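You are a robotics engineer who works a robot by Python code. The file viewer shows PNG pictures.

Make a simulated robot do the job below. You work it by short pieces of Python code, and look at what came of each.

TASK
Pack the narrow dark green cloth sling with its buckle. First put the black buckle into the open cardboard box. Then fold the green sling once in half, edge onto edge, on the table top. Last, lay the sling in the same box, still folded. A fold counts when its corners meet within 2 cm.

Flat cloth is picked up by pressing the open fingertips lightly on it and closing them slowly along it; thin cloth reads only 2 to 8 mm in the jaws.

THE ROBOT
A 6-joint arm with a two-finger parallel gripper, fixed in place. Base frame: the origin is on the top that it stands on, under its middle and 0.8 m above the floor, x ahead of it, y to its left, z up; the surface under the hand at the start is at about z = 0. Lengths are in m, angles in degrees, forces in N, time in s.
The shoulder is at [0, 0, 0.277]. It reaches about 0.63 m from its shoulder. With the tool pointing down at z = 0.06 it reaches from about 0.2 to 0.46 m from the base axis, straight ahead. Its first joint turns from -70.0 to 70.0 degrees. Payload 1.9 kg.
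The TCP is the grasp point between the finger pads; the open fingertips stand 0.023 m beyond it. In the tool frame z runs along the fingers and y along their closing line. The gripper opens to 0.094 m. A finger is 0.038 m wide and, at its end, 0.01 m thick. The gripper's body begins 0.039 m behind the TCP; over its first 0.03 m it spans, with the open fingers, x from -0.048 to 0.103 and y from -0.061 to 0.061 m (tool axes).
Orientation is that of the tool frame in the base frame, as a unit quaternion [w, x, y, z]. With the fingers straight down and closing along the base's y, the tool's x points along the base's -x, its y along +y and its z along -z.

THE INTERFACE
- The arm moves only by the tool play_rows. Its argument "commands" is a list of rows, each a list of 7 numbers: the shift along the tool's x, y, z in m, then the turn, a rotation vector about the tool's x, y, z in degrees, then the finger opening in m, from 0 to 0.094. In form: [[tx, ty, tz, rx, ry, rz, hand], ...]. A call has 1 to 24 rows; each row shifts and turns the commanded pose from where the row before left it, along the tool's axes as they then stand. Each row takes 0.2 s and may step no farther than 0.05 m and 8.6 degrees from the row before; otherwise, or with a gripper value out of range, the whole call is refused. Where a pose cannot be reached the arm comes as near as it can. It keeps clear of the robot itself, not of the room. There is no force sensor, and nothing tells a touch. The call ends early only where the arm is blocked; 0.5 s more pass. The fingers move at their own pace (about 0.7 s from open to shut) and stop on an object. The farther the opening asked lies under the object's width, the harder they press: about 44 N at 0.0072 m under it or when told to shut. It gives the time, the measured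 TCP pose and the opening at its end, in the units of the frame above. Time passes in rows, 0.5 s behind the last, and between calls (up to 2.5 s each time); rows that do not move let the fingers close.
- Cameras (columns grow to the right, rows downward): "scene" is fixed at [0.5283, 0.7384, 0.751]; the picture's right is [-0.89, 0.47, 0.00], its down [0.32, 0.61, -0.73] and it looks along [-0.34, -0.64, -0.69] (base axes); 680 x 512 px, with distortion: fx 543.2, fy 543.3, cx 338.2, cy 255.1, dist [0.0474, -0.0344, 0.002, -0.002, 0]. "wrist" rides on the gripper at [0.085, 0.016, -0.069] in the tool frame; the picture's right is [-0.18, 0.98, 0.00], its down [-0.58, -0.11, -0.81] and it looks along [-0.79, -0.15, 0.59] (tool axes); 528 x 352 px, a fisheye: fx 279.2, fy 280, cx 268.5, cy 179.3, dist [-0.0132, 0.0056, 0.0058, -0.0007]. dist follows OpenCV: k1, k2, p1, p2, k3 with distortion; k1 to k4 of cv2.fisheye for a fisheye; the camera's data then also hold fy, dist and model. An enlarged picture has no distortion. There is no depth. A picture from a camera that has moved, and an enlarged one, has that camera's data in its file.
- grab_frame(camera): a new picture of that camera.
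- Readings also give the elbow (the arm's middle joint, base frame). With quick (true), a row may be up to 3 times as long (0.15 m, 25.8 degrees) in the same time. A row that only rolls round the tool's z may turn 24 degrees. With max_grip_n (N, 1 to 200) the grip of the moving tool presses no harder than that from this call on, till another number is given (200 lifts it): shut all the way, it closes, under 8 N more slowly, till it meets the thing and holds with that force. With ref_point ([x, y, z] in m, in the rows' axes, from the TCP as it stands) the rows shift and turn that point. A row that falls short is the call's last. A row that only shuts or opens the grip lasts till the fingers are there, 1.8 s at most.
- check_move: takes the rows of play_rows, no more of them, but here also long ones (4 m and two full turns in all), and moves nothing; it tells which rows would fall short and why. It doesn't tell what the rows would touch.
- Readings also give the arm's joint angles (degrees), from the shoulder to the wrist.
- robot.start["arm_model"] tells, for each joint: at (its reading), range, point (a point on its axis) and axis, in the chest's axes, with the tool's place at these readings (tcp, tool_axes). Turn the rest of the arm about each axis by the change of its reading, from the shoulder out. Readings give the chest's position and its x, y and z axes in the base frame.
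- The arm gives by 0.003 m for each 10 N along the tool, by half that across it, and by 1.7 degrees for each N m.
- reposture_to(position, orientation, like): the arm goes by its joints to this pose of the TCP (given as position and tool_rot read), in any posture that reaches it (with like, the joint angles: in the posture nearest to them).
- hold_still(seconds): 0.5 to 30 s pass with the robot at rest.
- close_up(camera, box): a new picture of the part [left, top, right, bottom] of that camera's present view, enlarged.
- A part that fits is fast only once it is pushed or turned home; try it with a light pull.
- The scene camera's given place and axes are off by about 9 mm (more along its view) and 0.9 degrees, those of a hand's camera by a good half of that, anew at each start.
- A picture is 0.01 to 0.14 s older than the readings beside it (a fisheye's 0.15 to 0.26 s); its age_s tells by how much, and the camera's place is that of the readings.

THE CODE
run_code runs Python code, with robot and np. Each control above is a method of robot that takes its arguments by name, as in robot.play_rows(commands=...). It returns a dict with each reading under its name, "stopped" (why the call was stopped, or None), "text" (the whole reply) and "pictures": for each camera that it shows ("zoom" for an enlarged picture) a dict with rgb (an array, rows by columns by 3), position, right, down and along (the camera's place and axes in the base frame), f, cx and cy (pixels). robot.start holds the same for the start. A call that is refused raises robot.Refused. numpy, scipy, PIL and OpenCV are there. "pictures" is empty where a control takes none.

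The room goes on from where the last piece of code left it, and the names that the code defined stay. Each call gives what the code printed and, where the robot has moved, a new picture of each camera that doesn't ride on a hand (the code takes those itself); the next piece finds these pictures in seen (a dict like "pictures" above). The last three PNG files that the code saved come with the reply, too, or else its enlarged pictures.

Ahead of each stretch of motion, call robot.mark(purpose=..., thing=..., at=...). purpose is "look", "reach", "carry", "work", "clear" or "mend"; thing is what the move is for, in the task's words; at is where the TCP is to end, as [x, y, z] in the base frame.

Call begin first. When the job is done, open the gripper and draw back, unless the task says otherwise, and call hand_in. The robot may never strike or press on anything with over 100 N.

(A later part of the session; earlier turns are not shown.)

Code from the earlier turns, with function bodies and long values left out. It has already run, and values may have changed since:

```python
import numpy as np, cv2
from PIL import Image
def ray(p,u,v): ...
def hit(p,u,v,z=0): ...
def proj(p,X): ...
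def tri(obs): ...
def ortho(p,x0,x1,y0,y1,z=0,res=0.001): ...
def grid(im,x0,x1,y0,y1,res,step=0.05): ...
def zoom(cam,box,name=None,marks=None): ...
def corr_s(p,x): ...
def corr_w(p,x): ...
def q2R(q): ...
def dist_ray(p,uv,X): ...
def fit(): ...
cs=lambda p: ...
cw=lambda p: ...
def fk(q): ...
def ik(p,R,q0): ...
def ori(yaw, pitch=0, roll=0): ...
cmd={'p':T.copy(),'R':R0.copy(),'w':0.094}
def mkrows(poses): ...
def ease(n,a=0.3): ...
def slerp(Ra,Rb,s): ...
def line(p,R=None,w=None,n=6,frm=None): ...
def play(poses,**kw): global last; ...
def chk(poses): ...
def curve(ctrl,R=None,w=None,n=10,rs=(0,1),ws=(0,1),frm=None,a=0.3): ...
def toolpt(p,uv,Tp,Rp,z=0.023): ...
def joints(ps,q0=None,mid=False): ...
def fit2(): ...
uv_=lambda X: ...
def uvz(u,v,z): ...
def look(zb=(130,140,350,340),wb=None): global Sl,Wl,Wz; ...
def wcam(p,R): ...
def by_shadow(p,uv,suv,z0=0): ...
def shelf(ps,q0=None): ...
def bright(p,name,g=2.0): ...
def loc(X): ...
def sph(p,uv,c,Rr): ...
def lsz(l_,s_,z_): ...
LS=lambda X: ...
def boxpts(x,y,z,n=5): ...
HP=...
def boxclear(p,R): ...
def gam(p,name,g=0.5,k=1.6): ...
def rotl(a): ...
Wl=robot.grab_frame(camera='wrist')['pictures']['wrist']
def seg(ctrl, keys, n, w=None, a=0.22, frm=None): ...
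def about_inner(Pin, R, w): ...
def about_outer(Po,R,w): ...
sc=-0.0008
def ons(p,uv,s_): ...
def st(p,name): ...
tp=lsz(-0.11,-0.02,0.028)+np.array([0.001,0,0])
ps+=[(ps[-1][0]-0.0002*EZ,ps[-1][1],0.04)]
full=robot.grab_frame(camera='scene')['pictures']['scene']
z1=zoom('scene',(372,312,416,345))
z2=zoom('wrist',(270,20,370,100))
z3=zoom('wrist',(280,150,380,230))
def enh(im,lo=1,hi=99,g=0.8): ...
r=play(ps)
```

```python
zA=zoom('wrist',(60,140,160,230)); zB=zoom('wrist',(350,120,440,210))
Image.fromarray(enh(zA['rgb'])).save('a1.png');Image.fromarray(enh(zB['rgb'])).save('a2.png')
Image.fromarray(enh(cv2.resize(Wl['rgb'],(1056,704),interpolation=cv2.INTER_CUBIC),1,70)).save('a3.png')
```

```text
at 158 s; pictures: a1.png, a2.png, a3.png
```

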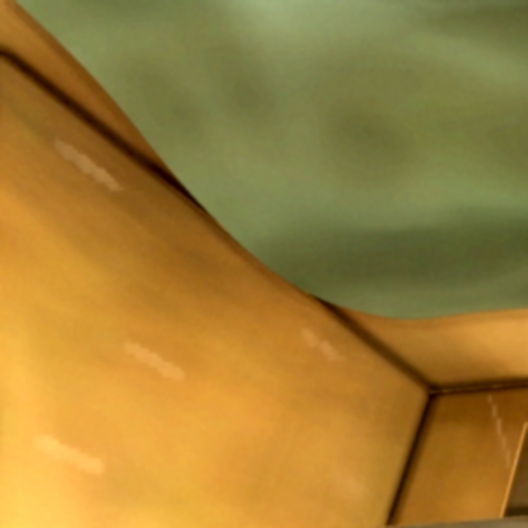

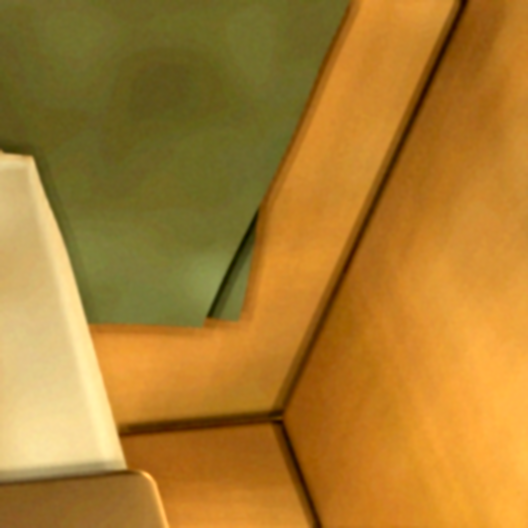

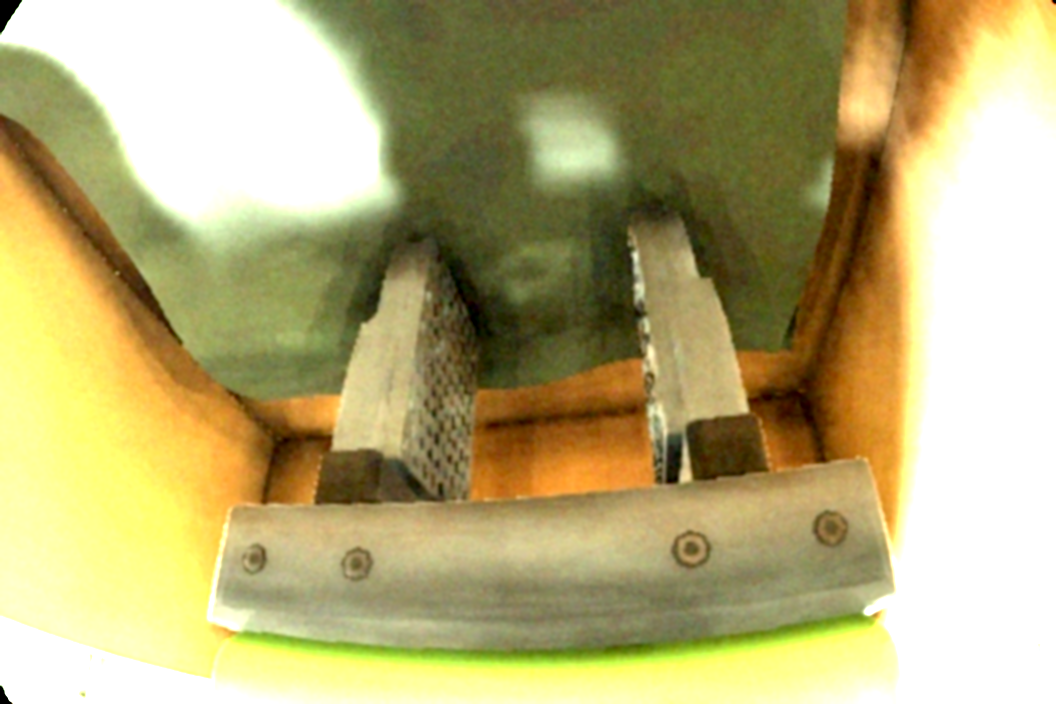

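```python
R0=cmd['R']
p1=lsz(-0.10,-0.004,0.085)
ps=curve([cmd['p']+np.array([0,0,0.035]),p1],R=R0,w=0.08,n=7,ws=(0.5,1))
print([boxclear(q[0],q[1]).min() for q in ps]); print(chk(ps))
robot.mark(purpose='clear',thing='green sling',at=[float(x) for x in p1])
r=play(ps)
look((330,270,450,390))
Image.fromarray(enh(cv2.resize(Wl['rgb'],(1056,704),interpolation=cv2.INTER_CUBIC),1,80)).save('a3.png')
```

```text
[np.float64(0.015), np.float64(0.015), np.float64(0.016), np.float64(0.018), np.float64(0.023), np.float64(0.03), np.float64(0.033)]
n 7 max step 0.0112 0.0
every row is in reach
None
t 160.5 pos [0.2441, 0.2735, 0.0838] err [ 0.0007 -0.0004 -0.0012] rot err [ 0.15  0.06 -0.27] w 0.0793 q [-48.3, 56.1, 0.0, 87.9, -10.7, 41.8, -98.0] stopped None
at 160 s; pictures: scene, w0.png, g0.png, a3.png
```

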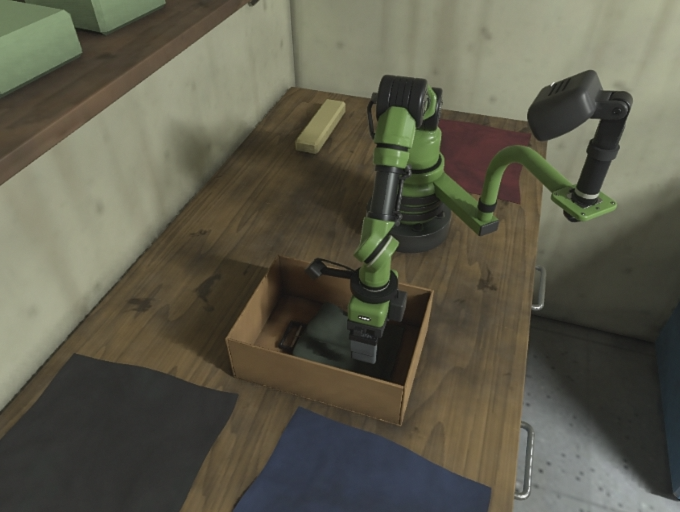

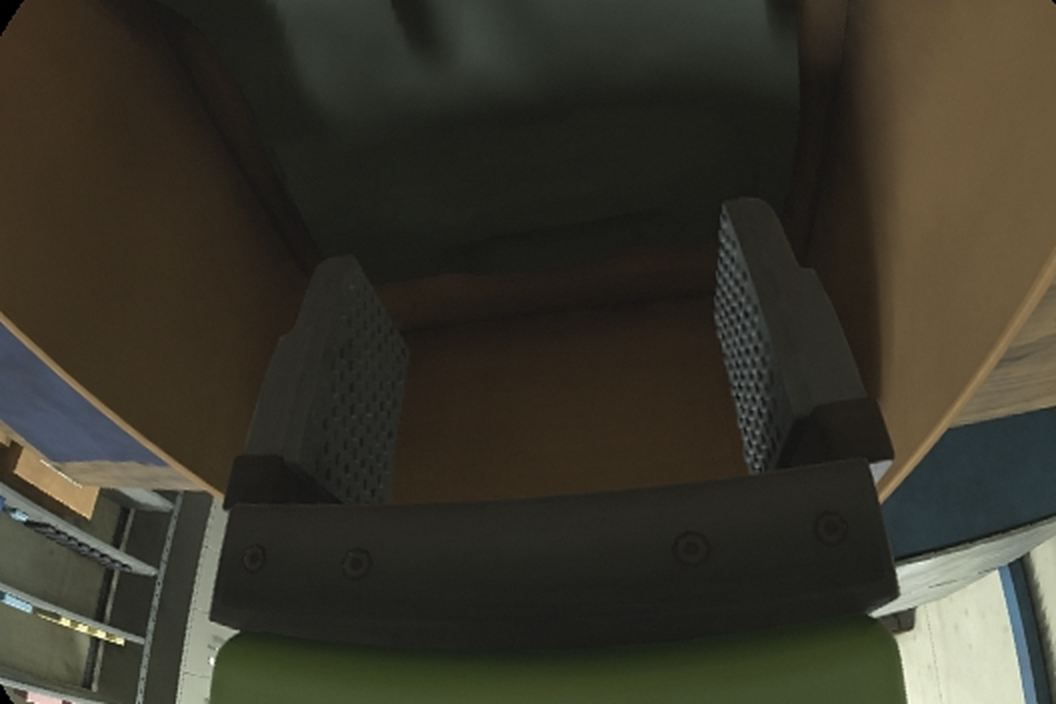

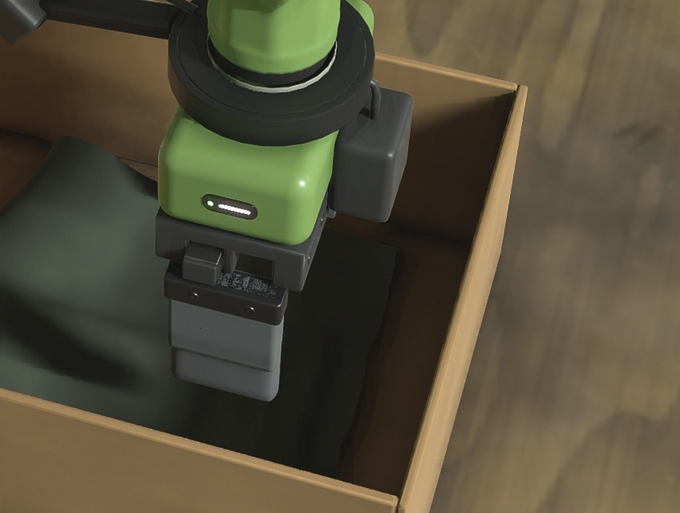

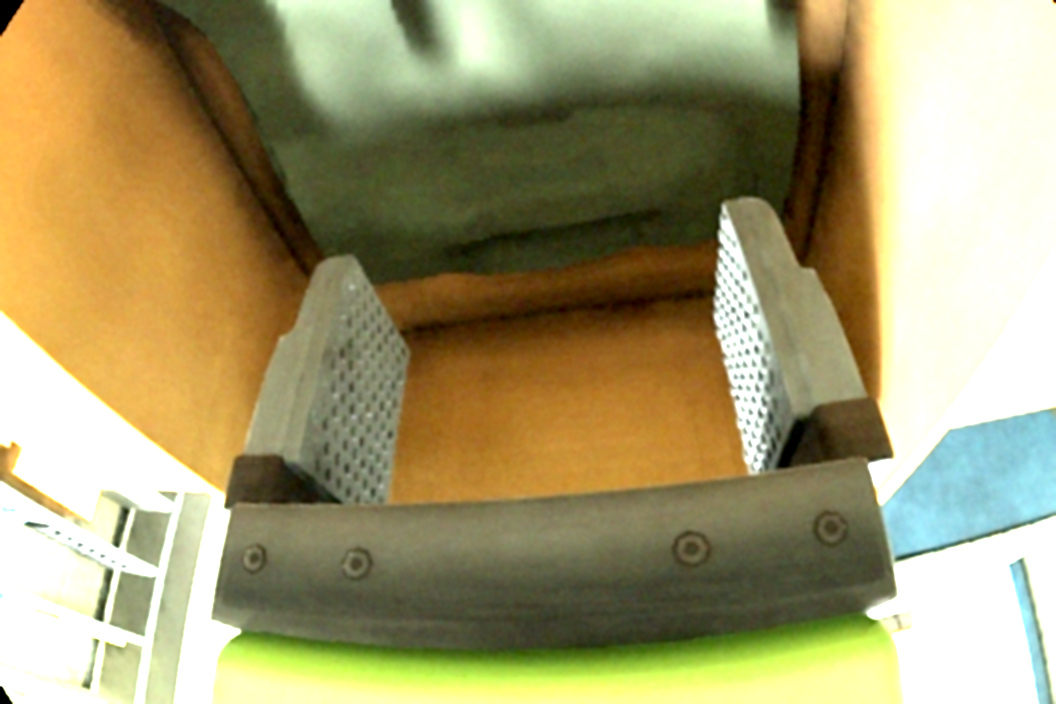

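```python
z1=zoom('scene',(372,312,416,345)); Image.fromarray(enh(z1['rgb'],1,70)).save('a1.png')
z2=zoom('scene',(350,345,410,390)); Image.fromarray(enh(z2['rgb'],1,55)).save('a2.png')
R0=cmd['R']
print(R0)
print(HP.min(0),HP.max(0),HP.shape)
for l in (0.03,0.05,0.06,0.07,0.076):
    print(l,[ (z,boxclear(lsz(l,sc,z),R0)) for z in (0.075,0.085)])
tp2=line(lsz(0.114,sc,0.082),R0,0.09,n=12)
chk(tp2); print(shelf(tp2)); print(joints(tp2))
```

```text
[[ 0.7145 -0.6997  0.    ]
 [-0.6997 -0.7145  0.    ]
 [ 0.      0.     -1.    ]]
[-0.052  -0.06   -0.2155] [0.113 0.06  0.023] (1249, 3)
0.03 [(0.075, array([0.154, 0.033, 0.035, 0.035])), (0.085, array([0.156, 0.043, 0.04 , 0.039]))]
0.05 [(0.075, array([0.174, 0.022, 0.035, 0.035])), (0.085, array([0.175, 0.026, 0.04 , 0.039]))]
0.06 [(0.075, array([0.184, 0.015, 0.035, 0.035])), (0.085, array([0.185, 0.016, 0.04 , 0.039]))]
0.07 [(0.075, array([0.194, 0.006, 0.035, 0.035])), (0.085, array([0.195, 0.006, 0.04 , 0.039]))]
0.076 [(0.075, array([0.2  , 0.   , 0.035, 0.035])), (0.085, array([0.201, 0.   , 0.04 , 0.039]))]
n 12 max step 0.0228 0.0
every row is in reach
(array([0.213, 0.205, 0.193, 0.18 , 0.168, 0.157, 0.147, 0.138, 0.131,
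       0.127, 0.126, 0.125]), array([[ -47.5634,   55.9571,    0.    ,   88.0256,  -10.8272,   41.8417,
         -98.8625,    0.    ],
       [ -45.3687,   55.9896,    0.    ,   88.021 ,  -10.8182,   41.809 ,
        -101.0482,    0.    ],
       [ -42.2103,   56.1835,    0.    ,   87.6265,  -10.8834,   42.0448,
        -104.2717,    0.    ],
       [ -38.6972,   56.6099,    0.    ,   86.6352,  -11.0677,   42.7094,
        -107.9692,    0.    ],
       [ -35.2215,   57.2675,    0.    ,   85.044 ,  -11.3738,   43.8085,
        -111.7509,    0.    ],
       [ -31.8276,   58.1651,    0.    ,   82.8408,  -11.8053,   45.3476,
        -115.5763,    0.    ],
       [ -28.5353,   59.3196,    0.    ,   79.9978,  -12.3695,   47.3418,
        -119.4329,    0.    ],
       [ -25.3609,   60.7561,    0.    ,   76.4697,  -13.0789,   49.8181,
        -123.3167,    0.    ],
       [ -22.3399,   62.498 ,    0.    ,   72.2192,  -13.946 ,   52.7977,
        -127.2049,    0.    ],
       [ -19.7915,   64.3398,    0.    ,   67.7616,  -14.8708,   55.9167,
        -130.678 ,    0.    ],
       [ -18.1225,   65.788 ,    0.    ,   64.2825,  -15.6046,   58.3474,
        -133.0808,    0.    ],
       [ -17.5656,   66.3238,    0.    ,   63.001 ,  -15.8777,   59.2422,
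        -133.9109,    0.    ]]))
[[ -47.5634   55.9571    0.       88.0256  -10.8272   41.8417  -98.8625
     0.    ]
 [ -45.3687   55.9896    0.       88.021   -10.8182   41.809  -101.0482
     0.    ]
 [ -42.2103   56.1835    0.       87.6265  -10.8834   42.0448 -104.2717
     0.    ]
 [ -38.6972   56.6099    0.       86.6352  -11.0677   42.7094 -107.9692
     0.    ]
 [ -35.2215   57.2675    0.       85.044   -11.3738   43.8085 -111.7509
     0.    ]
 [ -31.8276   58.1651    0.       82.8408  -11.8053   45.3476 -115.5763
     0.    ]
 [ -28.5353   59.3196    0.       79.9978  -12.3695   47.3418 -119.4329
     0.    ]
 [ -25.3609   60.7561    0.       76.4697  -13.0789   49.8181 -123.3167
     0.    ]
 [ -22.3399   62.498     0.       72.2192  -13.946    52.7977 -127.2049
     0.    ]
 [ -19.7915   64.3398    0.       67.7616  -14.8708   55.9167 -130.678
     0.    ]
 [ -18.1225   65.788     0.       64.2825  -15.6046   58.3474 -133.0808
     0.    ]
 [ -17.5656   66.3238    0.       63.001   -15.8777   59.2422 -133.9109
     0.    ]]
at 160 s; pictures: scene, a1.png, a2.png
```

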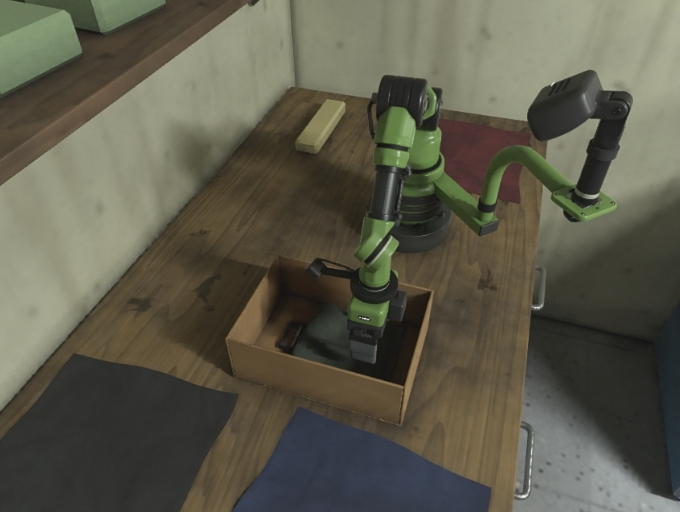

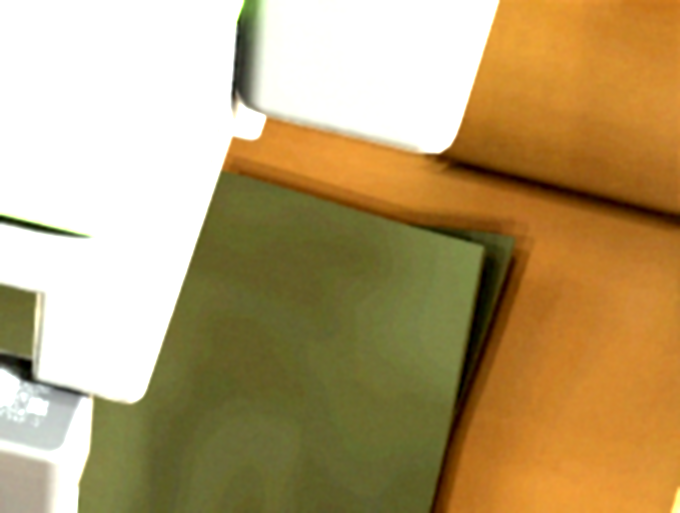

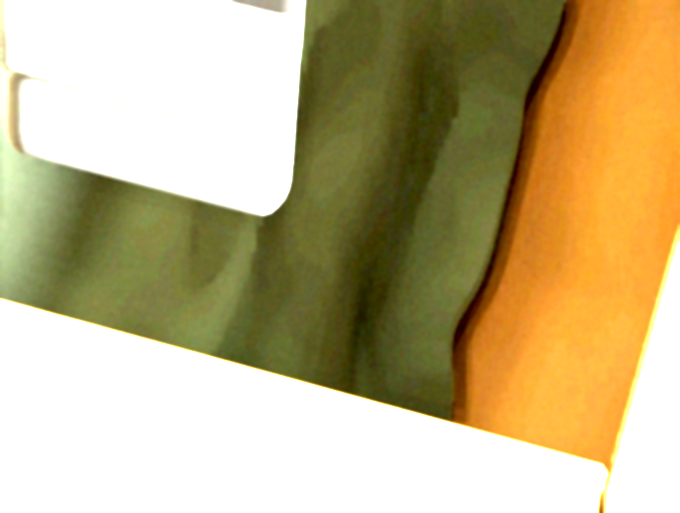

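```python
A=lsz(-0.143,0.073,0.015);B=lsz(-0.142,-0.075,0.012)
for l in (-0.10,-0.07,-0.05,-0.03,0,0.03,0.06,0.114):
    c=wcam(lsz(l,sc,0.083),R0)
    print(l,np.round(proj(c,np.array([A,B]))*2))
```

```text
-0.1 [[365. 305.]
 [775. 242.]]
-0.07 [[395. 353.]
 [766. 300.]]
-0.05 [[413. 380.]
 [759. 332.]]
-0.03 [[428. 404.]
 [753. 360.]]
0 [[449. 435.]
 [745. 396.]]
0.03 [[466. 461.]
 [738. 426.]]
0.06 [[481. 482.]
 [732. 451.]]
0.114 [[503. 514.]
 [722. 487.]]
at 160 s; pictures: none, as the robot has not moved
```

```python
p2=lsz(-0.02,sc,0.082)
ps=line(p2,R0,0.08,n=6)
print([boxclear(q[0],q[1]).min() for q in ps])
robot.mark(purpose='mend',thing='cardboard box',at=[float(x) for x in lsz(0.114,sc,0.08)])
r=play(ps)
look((300,270,450,390))
W1=Wl
zA1=zoom('wrist',(185,170,255,240)); zB1=zoom('wrist',(335,150,405,220))
Image.fromarray(np.hstack([enh(zA1['rgb'],1,80),enh(zB1['rgb'],1,80)])).save('a1.png')
```

```text
[np.float64(0.037), np.float64(0.037), np.float64(0.038), np.float64(0.038), np.float64(0.038), np.float64(0.038)]
t 162.1 pos [0.3018, 0.2183, 0.0808] err [-0.001  -0.0019 -0.0012] rot err [ 0.15  0.06 -0.27] w 0.0793 q [-35.9, 57.6, 0.0, 85.2, -10.9, 43.1, -110.8] stopped None
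at 162 s; pictures: scene, w0.png, g0.png, a1.png
```

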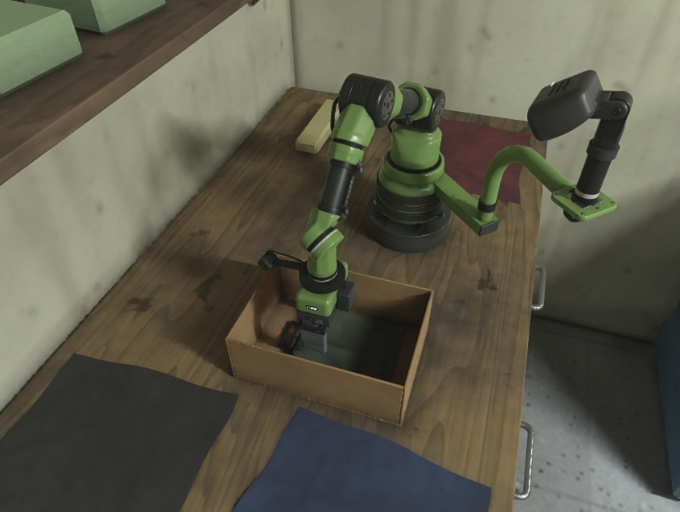

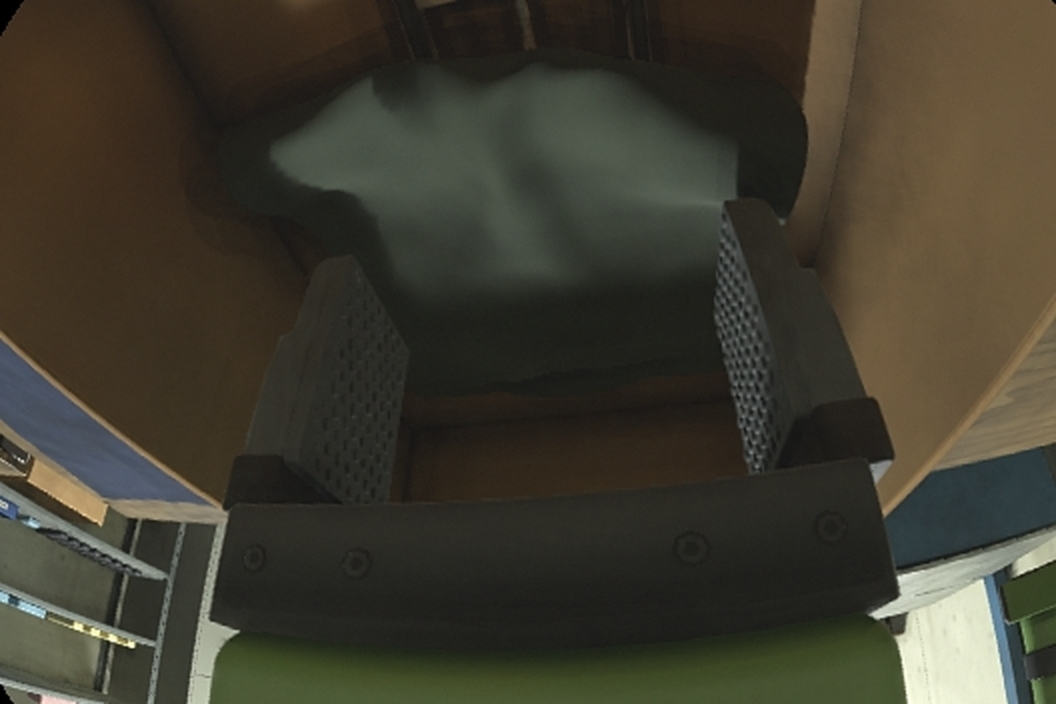

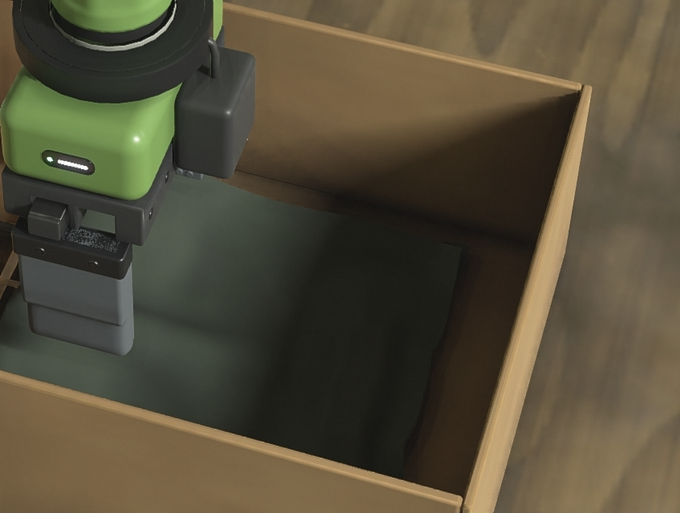

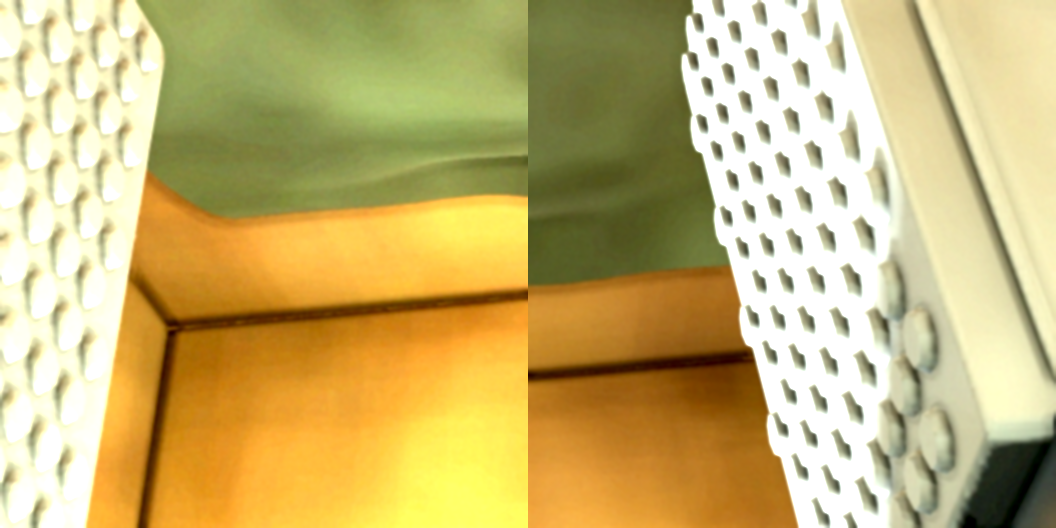

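```python
X,e=tri([(cw(z3),305,283),(cw(zA1),225,219)]);print(LS(X),e)
for z in (0.005,0.01,0.015,0.02,0.03):
    print(z,np.round(LS(hit(cw(z3),305,283,z)),4),np.round(LS(hit(cw(zA1),225,219,z)),4))
# box inner corner as check
X,e=tri([(cw(z3),443,355),(cw(zA1),172,326),(cw(zA),431,390)]);print('box corner',LS(X),e)
# near pair
zs=zoom('scene',(372,312,416,345)); Image.fromarray(enh(zs['rgb'],1,90)).save('a1.png')
print('B',[ (LS(x),e) for x,e in [tri([(cs(z1),484,246),(cw(zB),205,326)])]])
print('C',[ (LS(x),e) for x,e in [tri([(cs(z1),515,237),(cw(zB),243,320)])]])
zs2=zoom('scene',(340,330,410,385)); Image.fromarray(enh(zs2['rgb'],1,70)).save('a2.png')
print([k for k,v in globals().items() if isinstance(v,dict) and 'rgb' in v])
```

```text
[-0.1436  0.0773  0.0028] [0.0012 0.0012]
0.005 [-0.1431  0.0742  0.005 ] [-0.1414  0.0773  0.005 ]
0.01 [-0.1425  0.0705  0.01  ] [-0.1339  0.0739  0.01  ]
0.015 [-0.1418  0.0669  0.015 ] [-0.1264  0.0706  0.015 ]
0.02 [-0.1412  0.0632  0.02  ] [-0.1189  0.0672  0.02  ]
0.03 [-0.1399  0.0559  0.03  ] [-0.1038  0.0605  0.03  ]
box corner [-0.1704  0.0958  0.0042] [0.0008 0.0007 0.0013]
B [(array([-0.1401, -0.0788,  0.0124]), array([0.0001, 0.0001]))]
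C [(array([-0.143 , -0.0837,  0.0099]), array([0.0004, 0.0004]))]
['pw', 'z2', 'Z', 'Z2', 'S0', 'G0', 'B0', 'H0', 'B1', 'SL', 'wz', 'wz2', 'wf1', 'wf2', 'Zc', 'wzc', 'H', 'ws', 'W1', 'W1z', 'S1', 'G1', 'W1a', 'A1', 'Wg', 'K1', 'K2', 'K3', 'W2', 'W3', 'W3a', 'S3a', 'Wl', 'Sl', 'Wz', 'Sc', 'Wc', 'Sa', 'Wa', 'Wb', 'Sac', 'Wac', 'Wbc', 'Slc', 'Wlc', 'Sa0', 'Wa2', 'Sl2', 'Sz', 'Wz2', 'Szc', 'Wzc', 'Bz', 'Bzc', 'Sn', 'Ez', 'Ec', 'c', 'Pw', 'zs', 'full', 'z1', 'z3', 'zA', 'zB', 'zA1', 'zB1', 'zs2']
at 162 s; pictures: a1.png, a2.png
```

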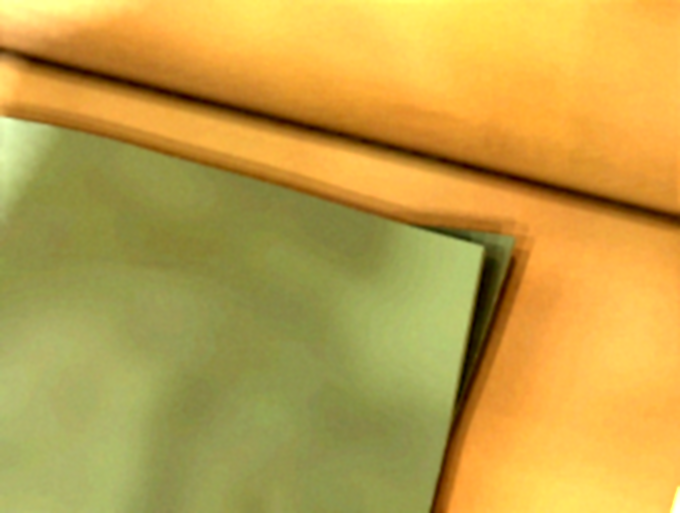

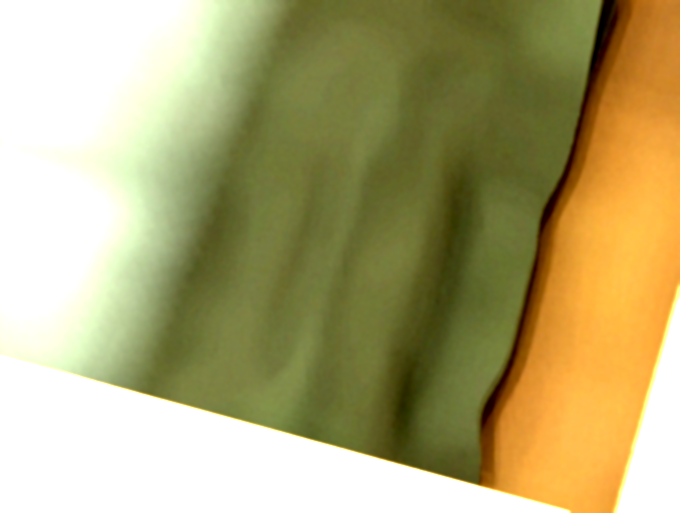

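```python
names=['Sa0','Wa2','Sl2','Sz','Wz2','Bz','Sn','Ez','Pw','Wz','Wa','Wb']
tiles=[]
for n in names:
    im=globals()[n]['rgb']; t=cv2.resize(enh(im,1,90),(440,340)); cv2.putText(t,n,(5,22),0,0.8,(255,0,0),2); tiles.append(t)
    print(n,im.shape,np.round(LS(globals()[n]['position']),3),round(globals()[n]['f']))
Image.fromarray(np.vstack([np.hstack(tiles[i:i+3]) for i in (0,3)])).save('a1.png')
Image.fromarray(np.vstack([np.hstack(tiles[i:i+3]) for i in (6,9)])).save('a2.png')
```

```text
Sa0 (513, 680, 3) [-0.221  0.527  0.751] 4112
Wa2 (528, 528, 3) [ 0.181 -0.189  0.158] 906
Sl2 (513, 680, 3) [-0.221  0.527  0.751] 3104
Sz (513, 680, 3) [-0.221  0.527  0.751] 2146
Wz2 (528, 528, 3) [ 0.15  -0.356  0.095] 1518
Bz (513, 680, 3) [-0.221  0.527  0.751] 1425
Sn (512, 680, 3) [-0.222  0.537  0.751] 543
Ez (513, 680, 3) [-0.221  0.527  0.751] 2343
Pw (352, 528, 3) [ 0.002 -0.264  0.48 ] 279
Wz (528, 528, 3) [ 0.152 -0.36   0.095] 568
Wa (528, 528, 3) [-0.115 -0.084  0.23 ] 1520
Wb (528, 528, 3) [-0.115 -0.084  0.23 ] 1970
at 162 s; pictures: a1.png, a2.png
```

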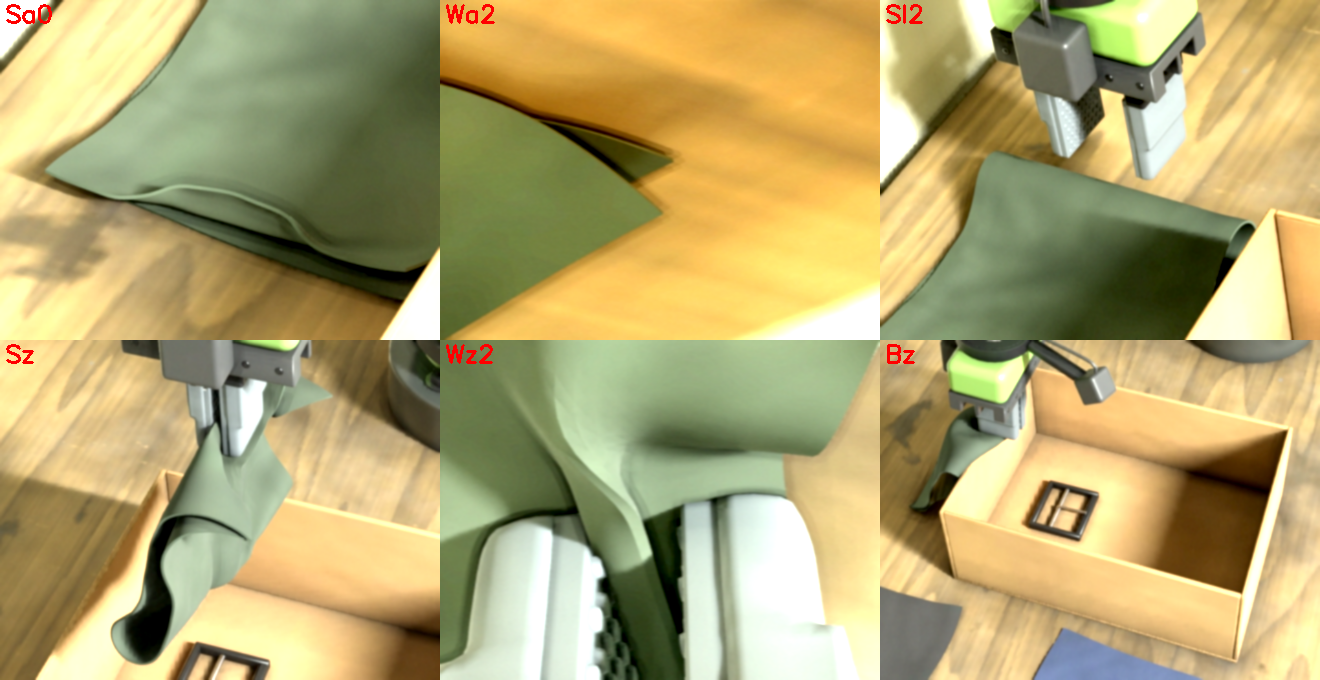

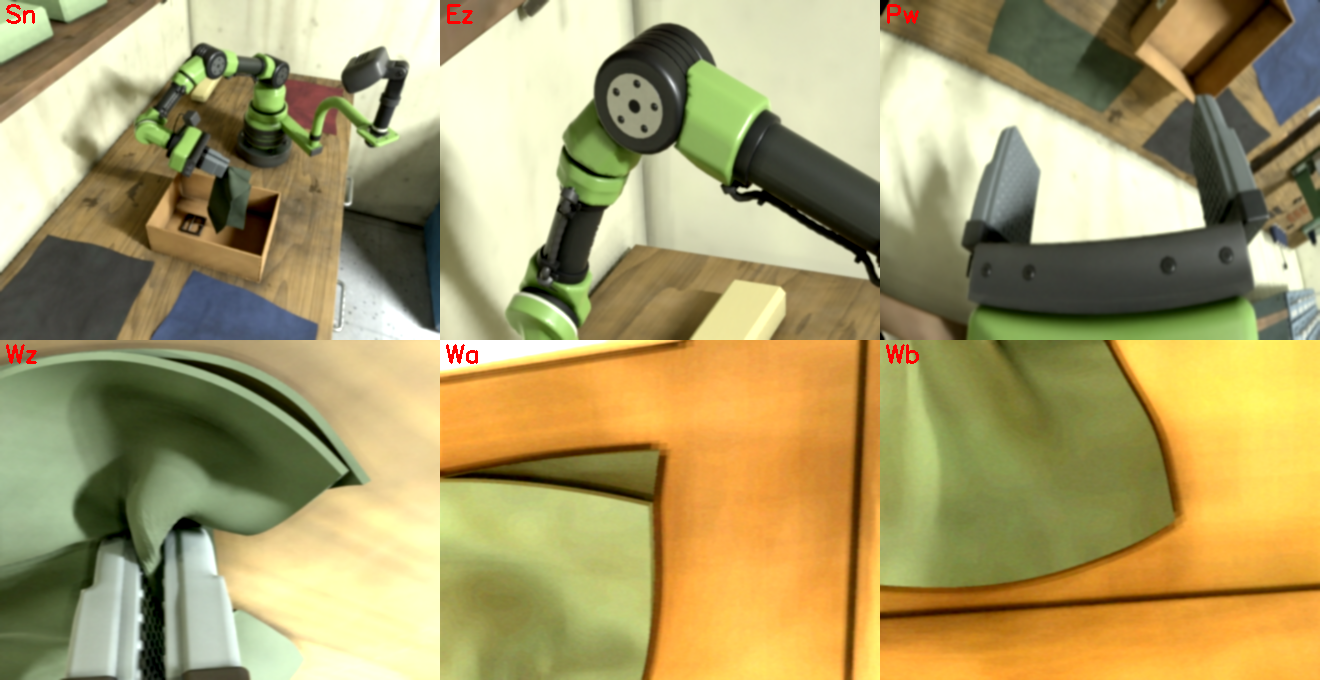

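```python
def gmask(p,s=1.5):
    f=cv2.GaussianBlur(p['rgb'].astype(np.float32),(0,0),s)
    return (f[...,1]-0.86*f[...,0])>0
zF=zoom('wrist',(90,50,230,215))
Image.fromarray(enh(zF['rgb'],1,80)).save('a1.png')
m3=gmask(z3); mA=gmask(zA); mA1=gmask(zA1)
pts=[]
for u in range(5,305,20):
    col=np.where(m3[150:400,u])[0]; v=150+col.max(); pts.append((u,v))
def inside(p,m,X):
    u,v=proj(p,X)[0]
    if not(0<=u<m.shape[1] and 0<=v<m.shape[0]): return None
    return bool(m[int(v),int(u)])
for u,v in pts:
    row=[]
    for cam,m in((cw(zA),mA),(cw(zA1),mA1)):
        row.append(''.join({True:'#',False:'.',None:' '}[inside(cam,m,hit(cw(z3),u,v,z))] for z in np.arange(0.0,0.04,0.002)))
    print(u,v,np.round(LS(hit(cw(z3),u,v,0.01)),3),'|',row[0],'|',row[1],'|')
```

```text
5 356 [-0.082  0.081  0.01 ] | ###................. |        ############. |
25 355 [-0.086  0.081  0.01 ] | ###................. |      ############... |
45 355 [-0.09   0.081  0.01 ] | ####................ |     ############.... |
65 357 [-0.094  0.083  0.01 ] | #####............... |   ##############.... |
85 358 [-0.098  0.083  0.01 ] | #####.#............. |  ##############..... |
105 386 [-0.101  0.091  0.01 ] | .................... |       ############.. |
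125 385 [-0.105  0.091  0.01 ] | .................... |      ############... |
145 382 [-0.109  0.091  0.01 ] | .................... |    #############.... |
165 353 [-0.114  0.084  0.01 ] | ########............ | ###########......... |
185 349 [-0.118  0.084  0.01 ] | ########............ | #########........... |
205 342 [-0.122  0.082  0.01 ] | ########............ | #######............. |
225 335 [-0.126  0.081  0.01 ] | ########............ | #####............... |
245 326 [-0.13   0.079  0.01 ] | #######............. | ##.................. |
265 315 [-0.134  0.077  0.01 ] | ######.............. | ###................. |
285 302 [-0.138  0.075  0.01 ] | #####............... | ###................. |
at 162 s; pictures: a1.png
```

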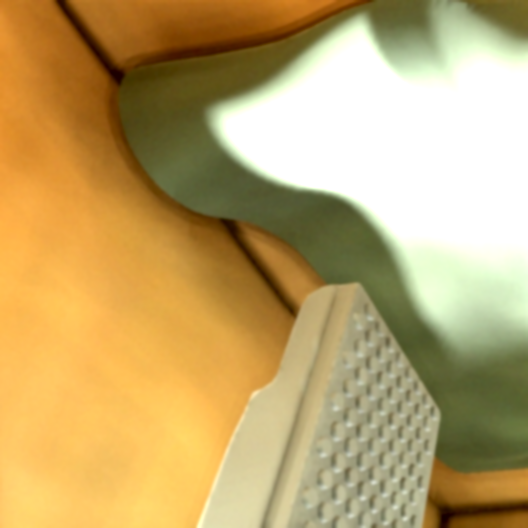

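```python
tp=lsz(-0.110,0.018,0.028)
ps=curve([lsz(-0.110,0.018,0.082),tp+np.array([0,0,0.012])],R=R0,w=0.08,n=9)
ps=ps[:-1]+[(tp+np.array([0,0,0.011]),R0,0.08),(tp+np.array([0,0,0.004]),R0,0.08),(tp,R0,0.08)]
for q in ps: print(np.round(LS(q[0]),4),boxclear(q[0],q[1]))
chk(ps)
```

```text
[-0.0246  0.0002  0.082 ] [0.101 0.04  0.039 0.037]
[-0.0364  0.0026  0.0816] [0.09  0.043 0.041 0.035]
[-0.0517  0.0058  0.0804] [0.074 0.05  0.043 0.031]
[-0.067  0.009  0.078] [0.059 0.06  0.046 0.027]
[-0.082   0.0121  0.0738] [0.043 0.071 0.047 0.023]
[-0.0959  0.015   0.0667] [0.028 0.081 0.049 0.017]
[-0.1062  0.0172  0.0555] [0.018 0.089 0.051 0.015]
[-0.1098  0.0179  0.0443] [0.014 0.092 0.052 0.014]
[-0.11   0.018  0.039] [0.014 0.092 0.052 0.014]
[-0.11   0.018  0.032] [0.014 0.092 0.052 0.014]
[-0.11   0.018  0.028] [0.014 0.092 0.052 0.014]
n 11 max step 0.0159 0.0
every row is in reach
at 162 s; pictures: scene
```

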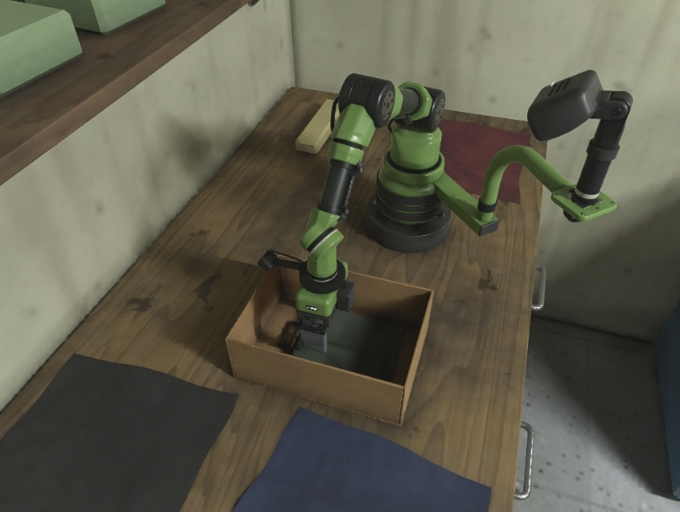

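```python
robot.mark(purpose='work',thing='green sling',at=[float(x) for x in tp])
r=play(ps)
look((330,270,450,390))
W2p=Wl
zA2=zoom('wrist',(100,120,230,230))
Image.fromarray(enh(zA2['rgb'],1,80)).save('a1.png')
Image.fromarray(enh(cv2.resize(Wl['rgb'],(1056,704),interpolation=cv2.INTER_CUBIC),1,80)).save('w0.png')
```

```text
t 164.8 pos [0.2494, 0.2974, 0.0299] err [-0.0022  0.0008  0.0019] rot err [ 0.21 -0.09 -0.27] w 0.0792 q [-49.9, 69.1, 0.0, 74.7, -10.7, 41.8, -96.4] stopped None
at 165 s; pictures: scene, g0.png, a1.png, w0.png
```

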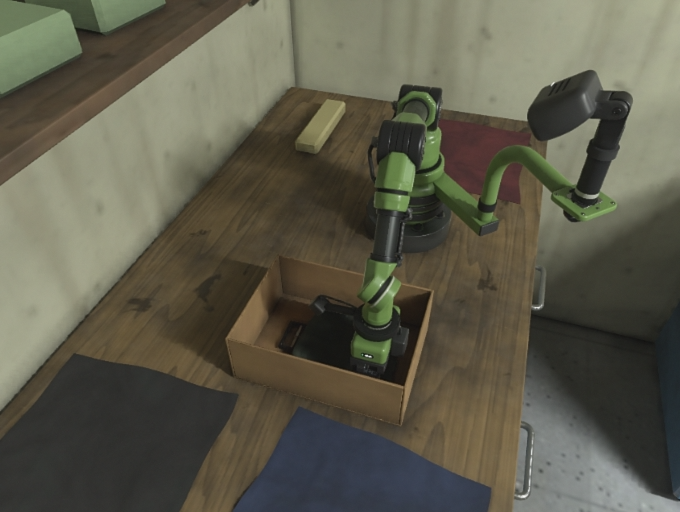

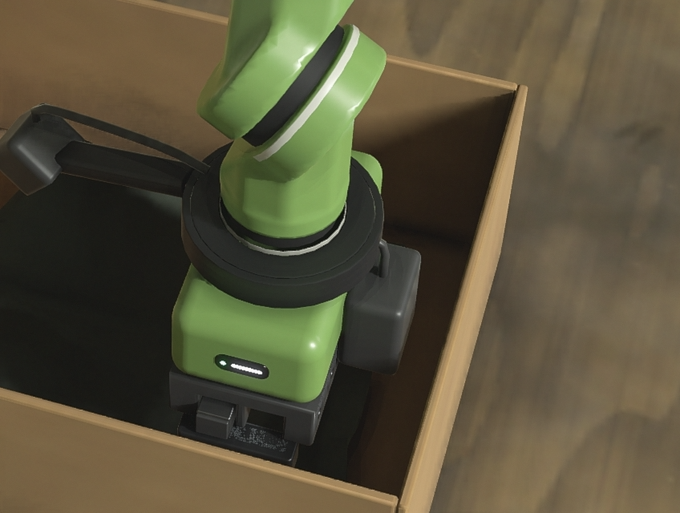

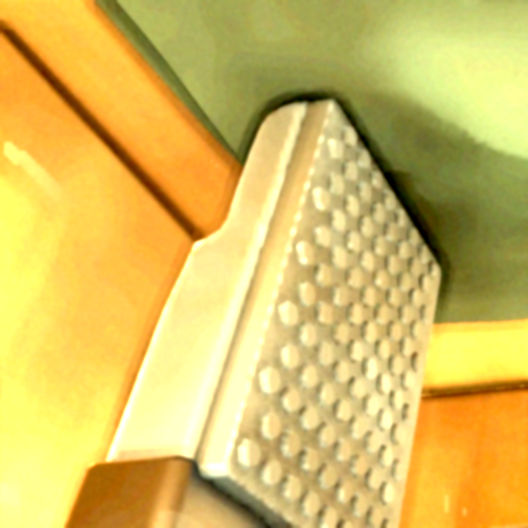

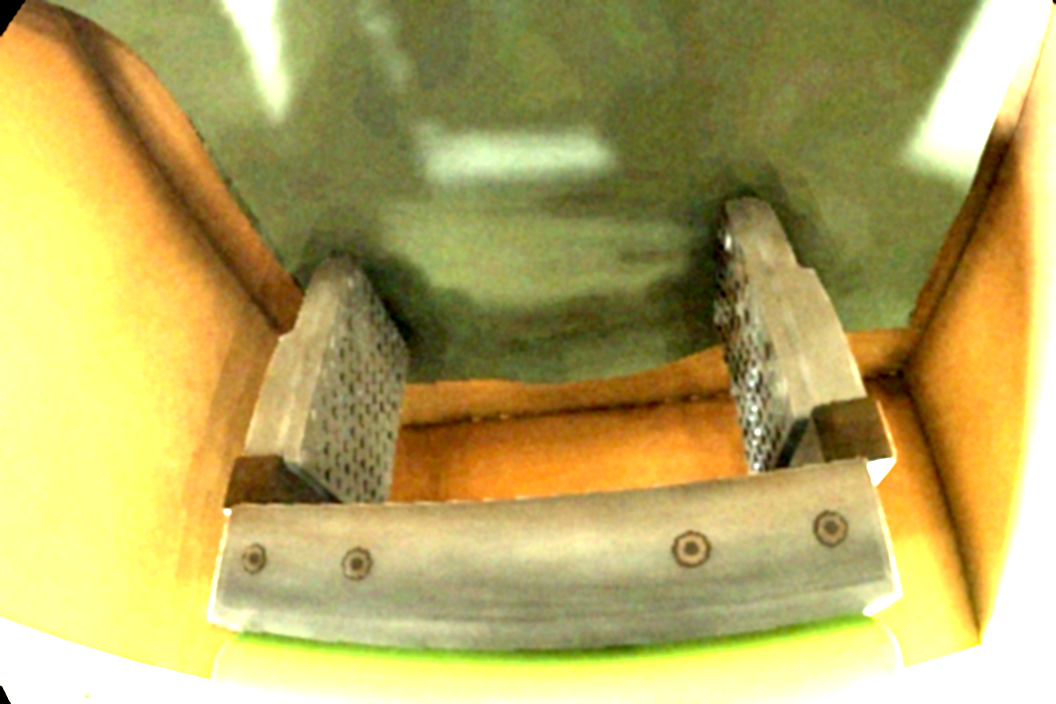

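```python
zA3=zoom('wrist',(80,50,170,160))
Image.fromarray(enh(zA3['rgb'],1,80)).save('a1.png')
A=lsz(-0.147,0.076,0.008);B=lsz(-0.142,-0.08,0.01)
for P in [(-0.11,0.018,0.08),(-0.11,0.018,0.11),(-0.10,0.03,0.10),(-0.10,0.045,0.10),(-0.09,0.05,0.09),(-0.08,0.03,0.09),(-0.06,0.02,0.085)]:
    c=wcam(lsz(*P),R0)
    print(P,np.round(proj(c,np.array([A,B]))*2).tolist(),boxclear(lsz(*P),R0))
```

```text
(-0.11, 0.018, 0.08) [[400.0, 279.0], [843.0, 218.0]] [0.022 0.099 0.055 0.022]
(-0.11, 0.018, 0.11) [[412.0, 225.0], [812.0, 167.0]] [0.043 0.114 0.07  0.039]
(-0.1, 0.03, 0.1) [[446.0, 255.0], [846.0, 202.0]] [0.044 0.1   0.074 0.027]
(-0.1, 0.045, 0.1) [[483.0, 249.0], [878.0, 200.0]] [0.044 0.1   0.087 0.012]
(-0.09, 0.05, 0.09) [[501.0, 283.0], [893.0, 235.0]] [0.043 0.086 0.088 0.007]
(-0.08, 0.03, 0.09) [[459.0, 308.0], [845.0, 257.0]] [0.052 0.078 0.069 0.027]
(-0.06, 0.02, 0.085) [[449.0, 350.0], [818.0, 302.0]] [0.068 0.059 0.058 0.025]
at 165 s; pictures: a1.png
```

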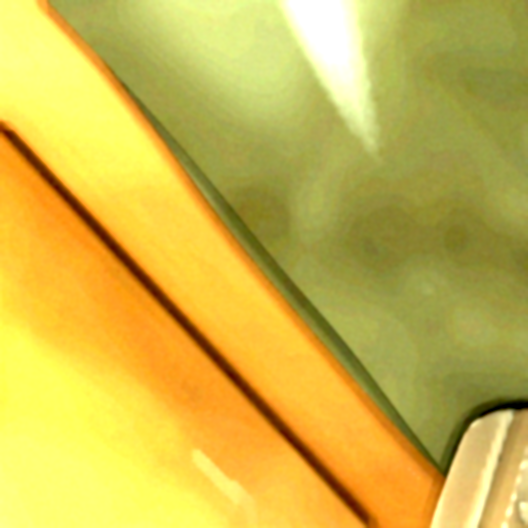

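```python
p1=lsz(-0.10,0.03,0.10)
ps=curve([cmd['p']+np.array([0,0,0.045]),p1],R=R0,w=0.08,n=7)
print([boxclear(q[0],q[1]).min() for q in ps])
robot.mark(purpose='clear',thing='green sling',at=[float(x) for x in p1])
r=play(ps)
look((330,270,450,390))
W3p=Wl
zA4=zoom('wrist',(170,60,260,150)); zB4=zoom('wrist',(385,60,465,140))
Image.fromarray(np.hstack([enh(zA4['rgb'],1,90),enh(zB4['rgb'],1,80)])).save('a1.png')
Image.fromarray(enh(cv2.resize(Wl['rgb'],(1056,704),interpolation=cv2.INTER_CUBIC),1,80)).save('w0.png')
```

```text
[np.float64(0.014), np.float64(0.014), np.float64(0.012), np.float64(0.014), np.float64(0.023), np.float64(0.029), np.float64(0.027)]
t 166.7 pos [0.2668, 0.2981, 0.1] err [-0.0004 -0.0001  0.    ] rot err [ 0.15  0.06 -0.27] w 0.0793 q [-48.2, 59.7, 0.0, 73.2, -14.5, 54.9, -101.8] stopped None
at 167 s; pictures: scene, g0.png, a1.png, w0.png
```

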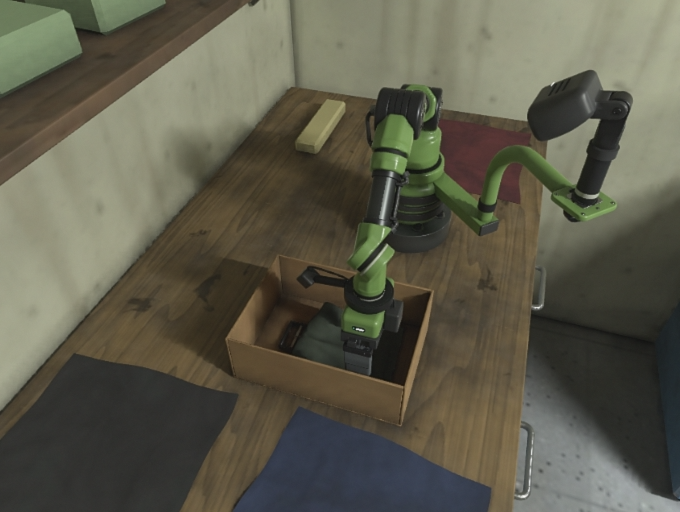

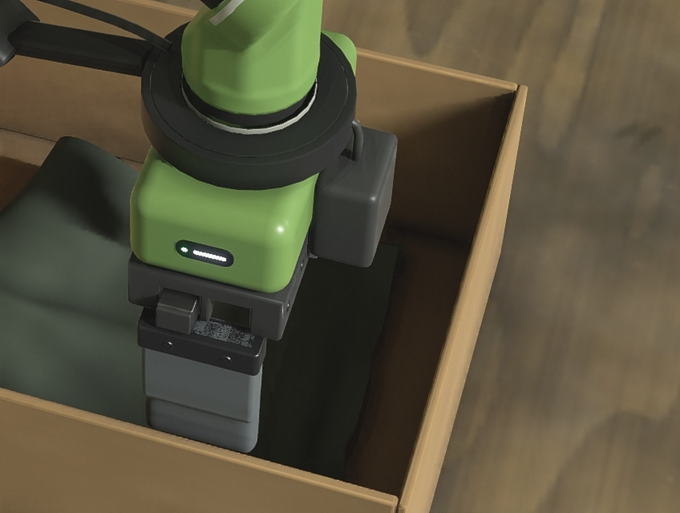

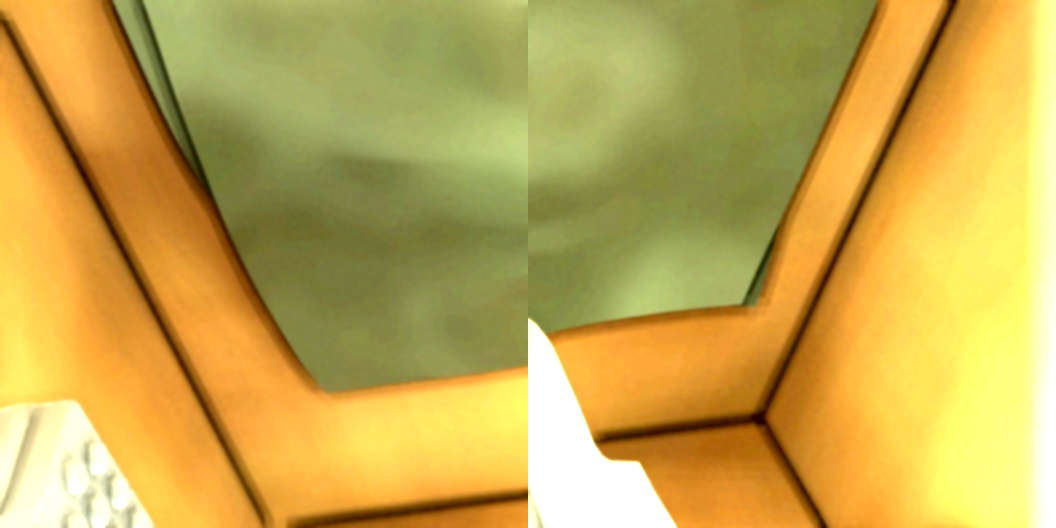

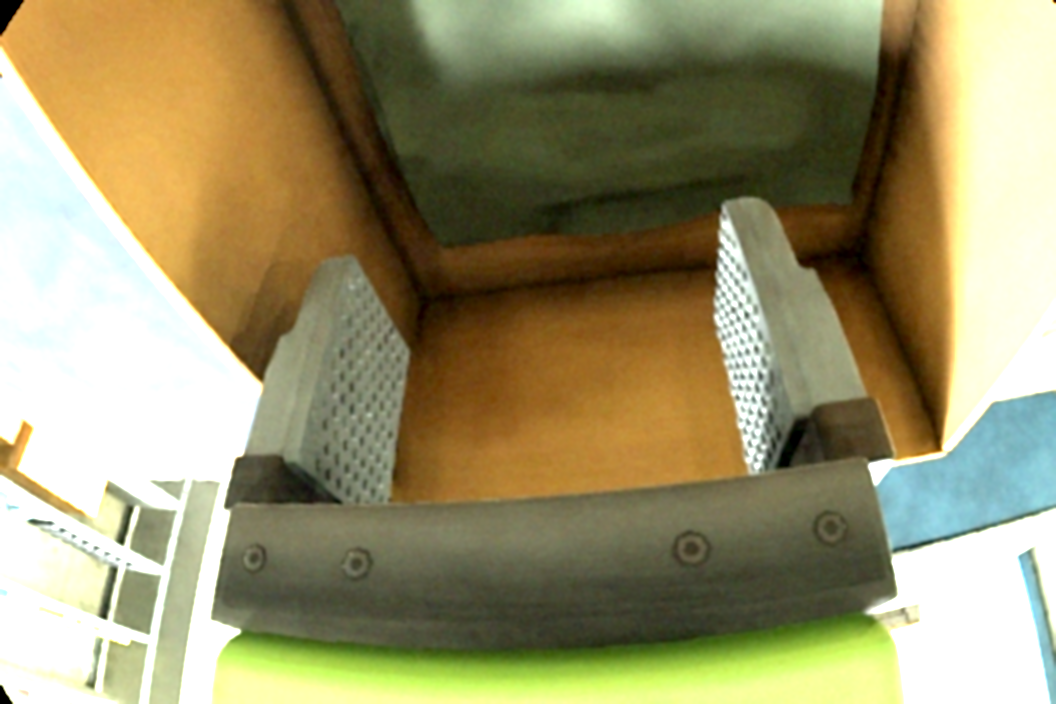

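```python
c=cw(zA4)
for nm,(u,v) in dict(A=(326,392),cross=(212,203),low1=(113,5),low2=(165,120),top1=(148,5),top2=(180,120),top3=(262,305)).items():
    print(nm,[np.round(LS(hit(c,u,v,z)),4).tolist() for z in (0.006,0.010)])
zA5=zoom('wrist',(150,0,260,135)); Image.fromarray(enh(zA5['rgb'],1,70)).save('a1.png')
zE=zoom('wrist',(205,60,365,150)); 
g=zE['rgb'].astype(np.float32)[...,1]; g=cv2.GaussianBlur(g,(0,0),2); m=gmask(zE); lo,hi=np.percentile(g[m],1),np.percentile(g[m],99)
Image.fromarray(cv2.resize((np.clip((g-lo)/(hi-lo),0,1)*255).astype(np.uint8),None,fx=2,fy=2)).save('a2.png')
zs3=zoom('scene',(365,325,410,385)); Image.fromarray(enh(zs3['rgb'],1,60)).save('a3.png')
```

```text
A [[-0.1451, 0.0762, 0.006], [-0.1416, 0.0747, 0.01]]
cross [[-0.1107, 0.0801, 0.006], [-0.1082, 0.0784, 0.01]]
low1 [[-0.0834, 0.0809, 0.006], [-0.0815, 0.0792, 0.01]]
low2 [[-0.0983, 0.0811, 0.006], [-0.0961, 0.0794, 0.01]]
top1 [[-0.0842, 0.077, 0.006], [-0.0823, 0.0754, 0.01]]
top2 [[-0.0987, 0.0793, 0.006], [-0.0964, 0.0777, 0.01]]
top3 [[-0.1278, 0.0797, 0.006], [-0.1248, 0.0781, 0.01]]
at 167 s; pictures: a1.png, a2.png, a3.png
```

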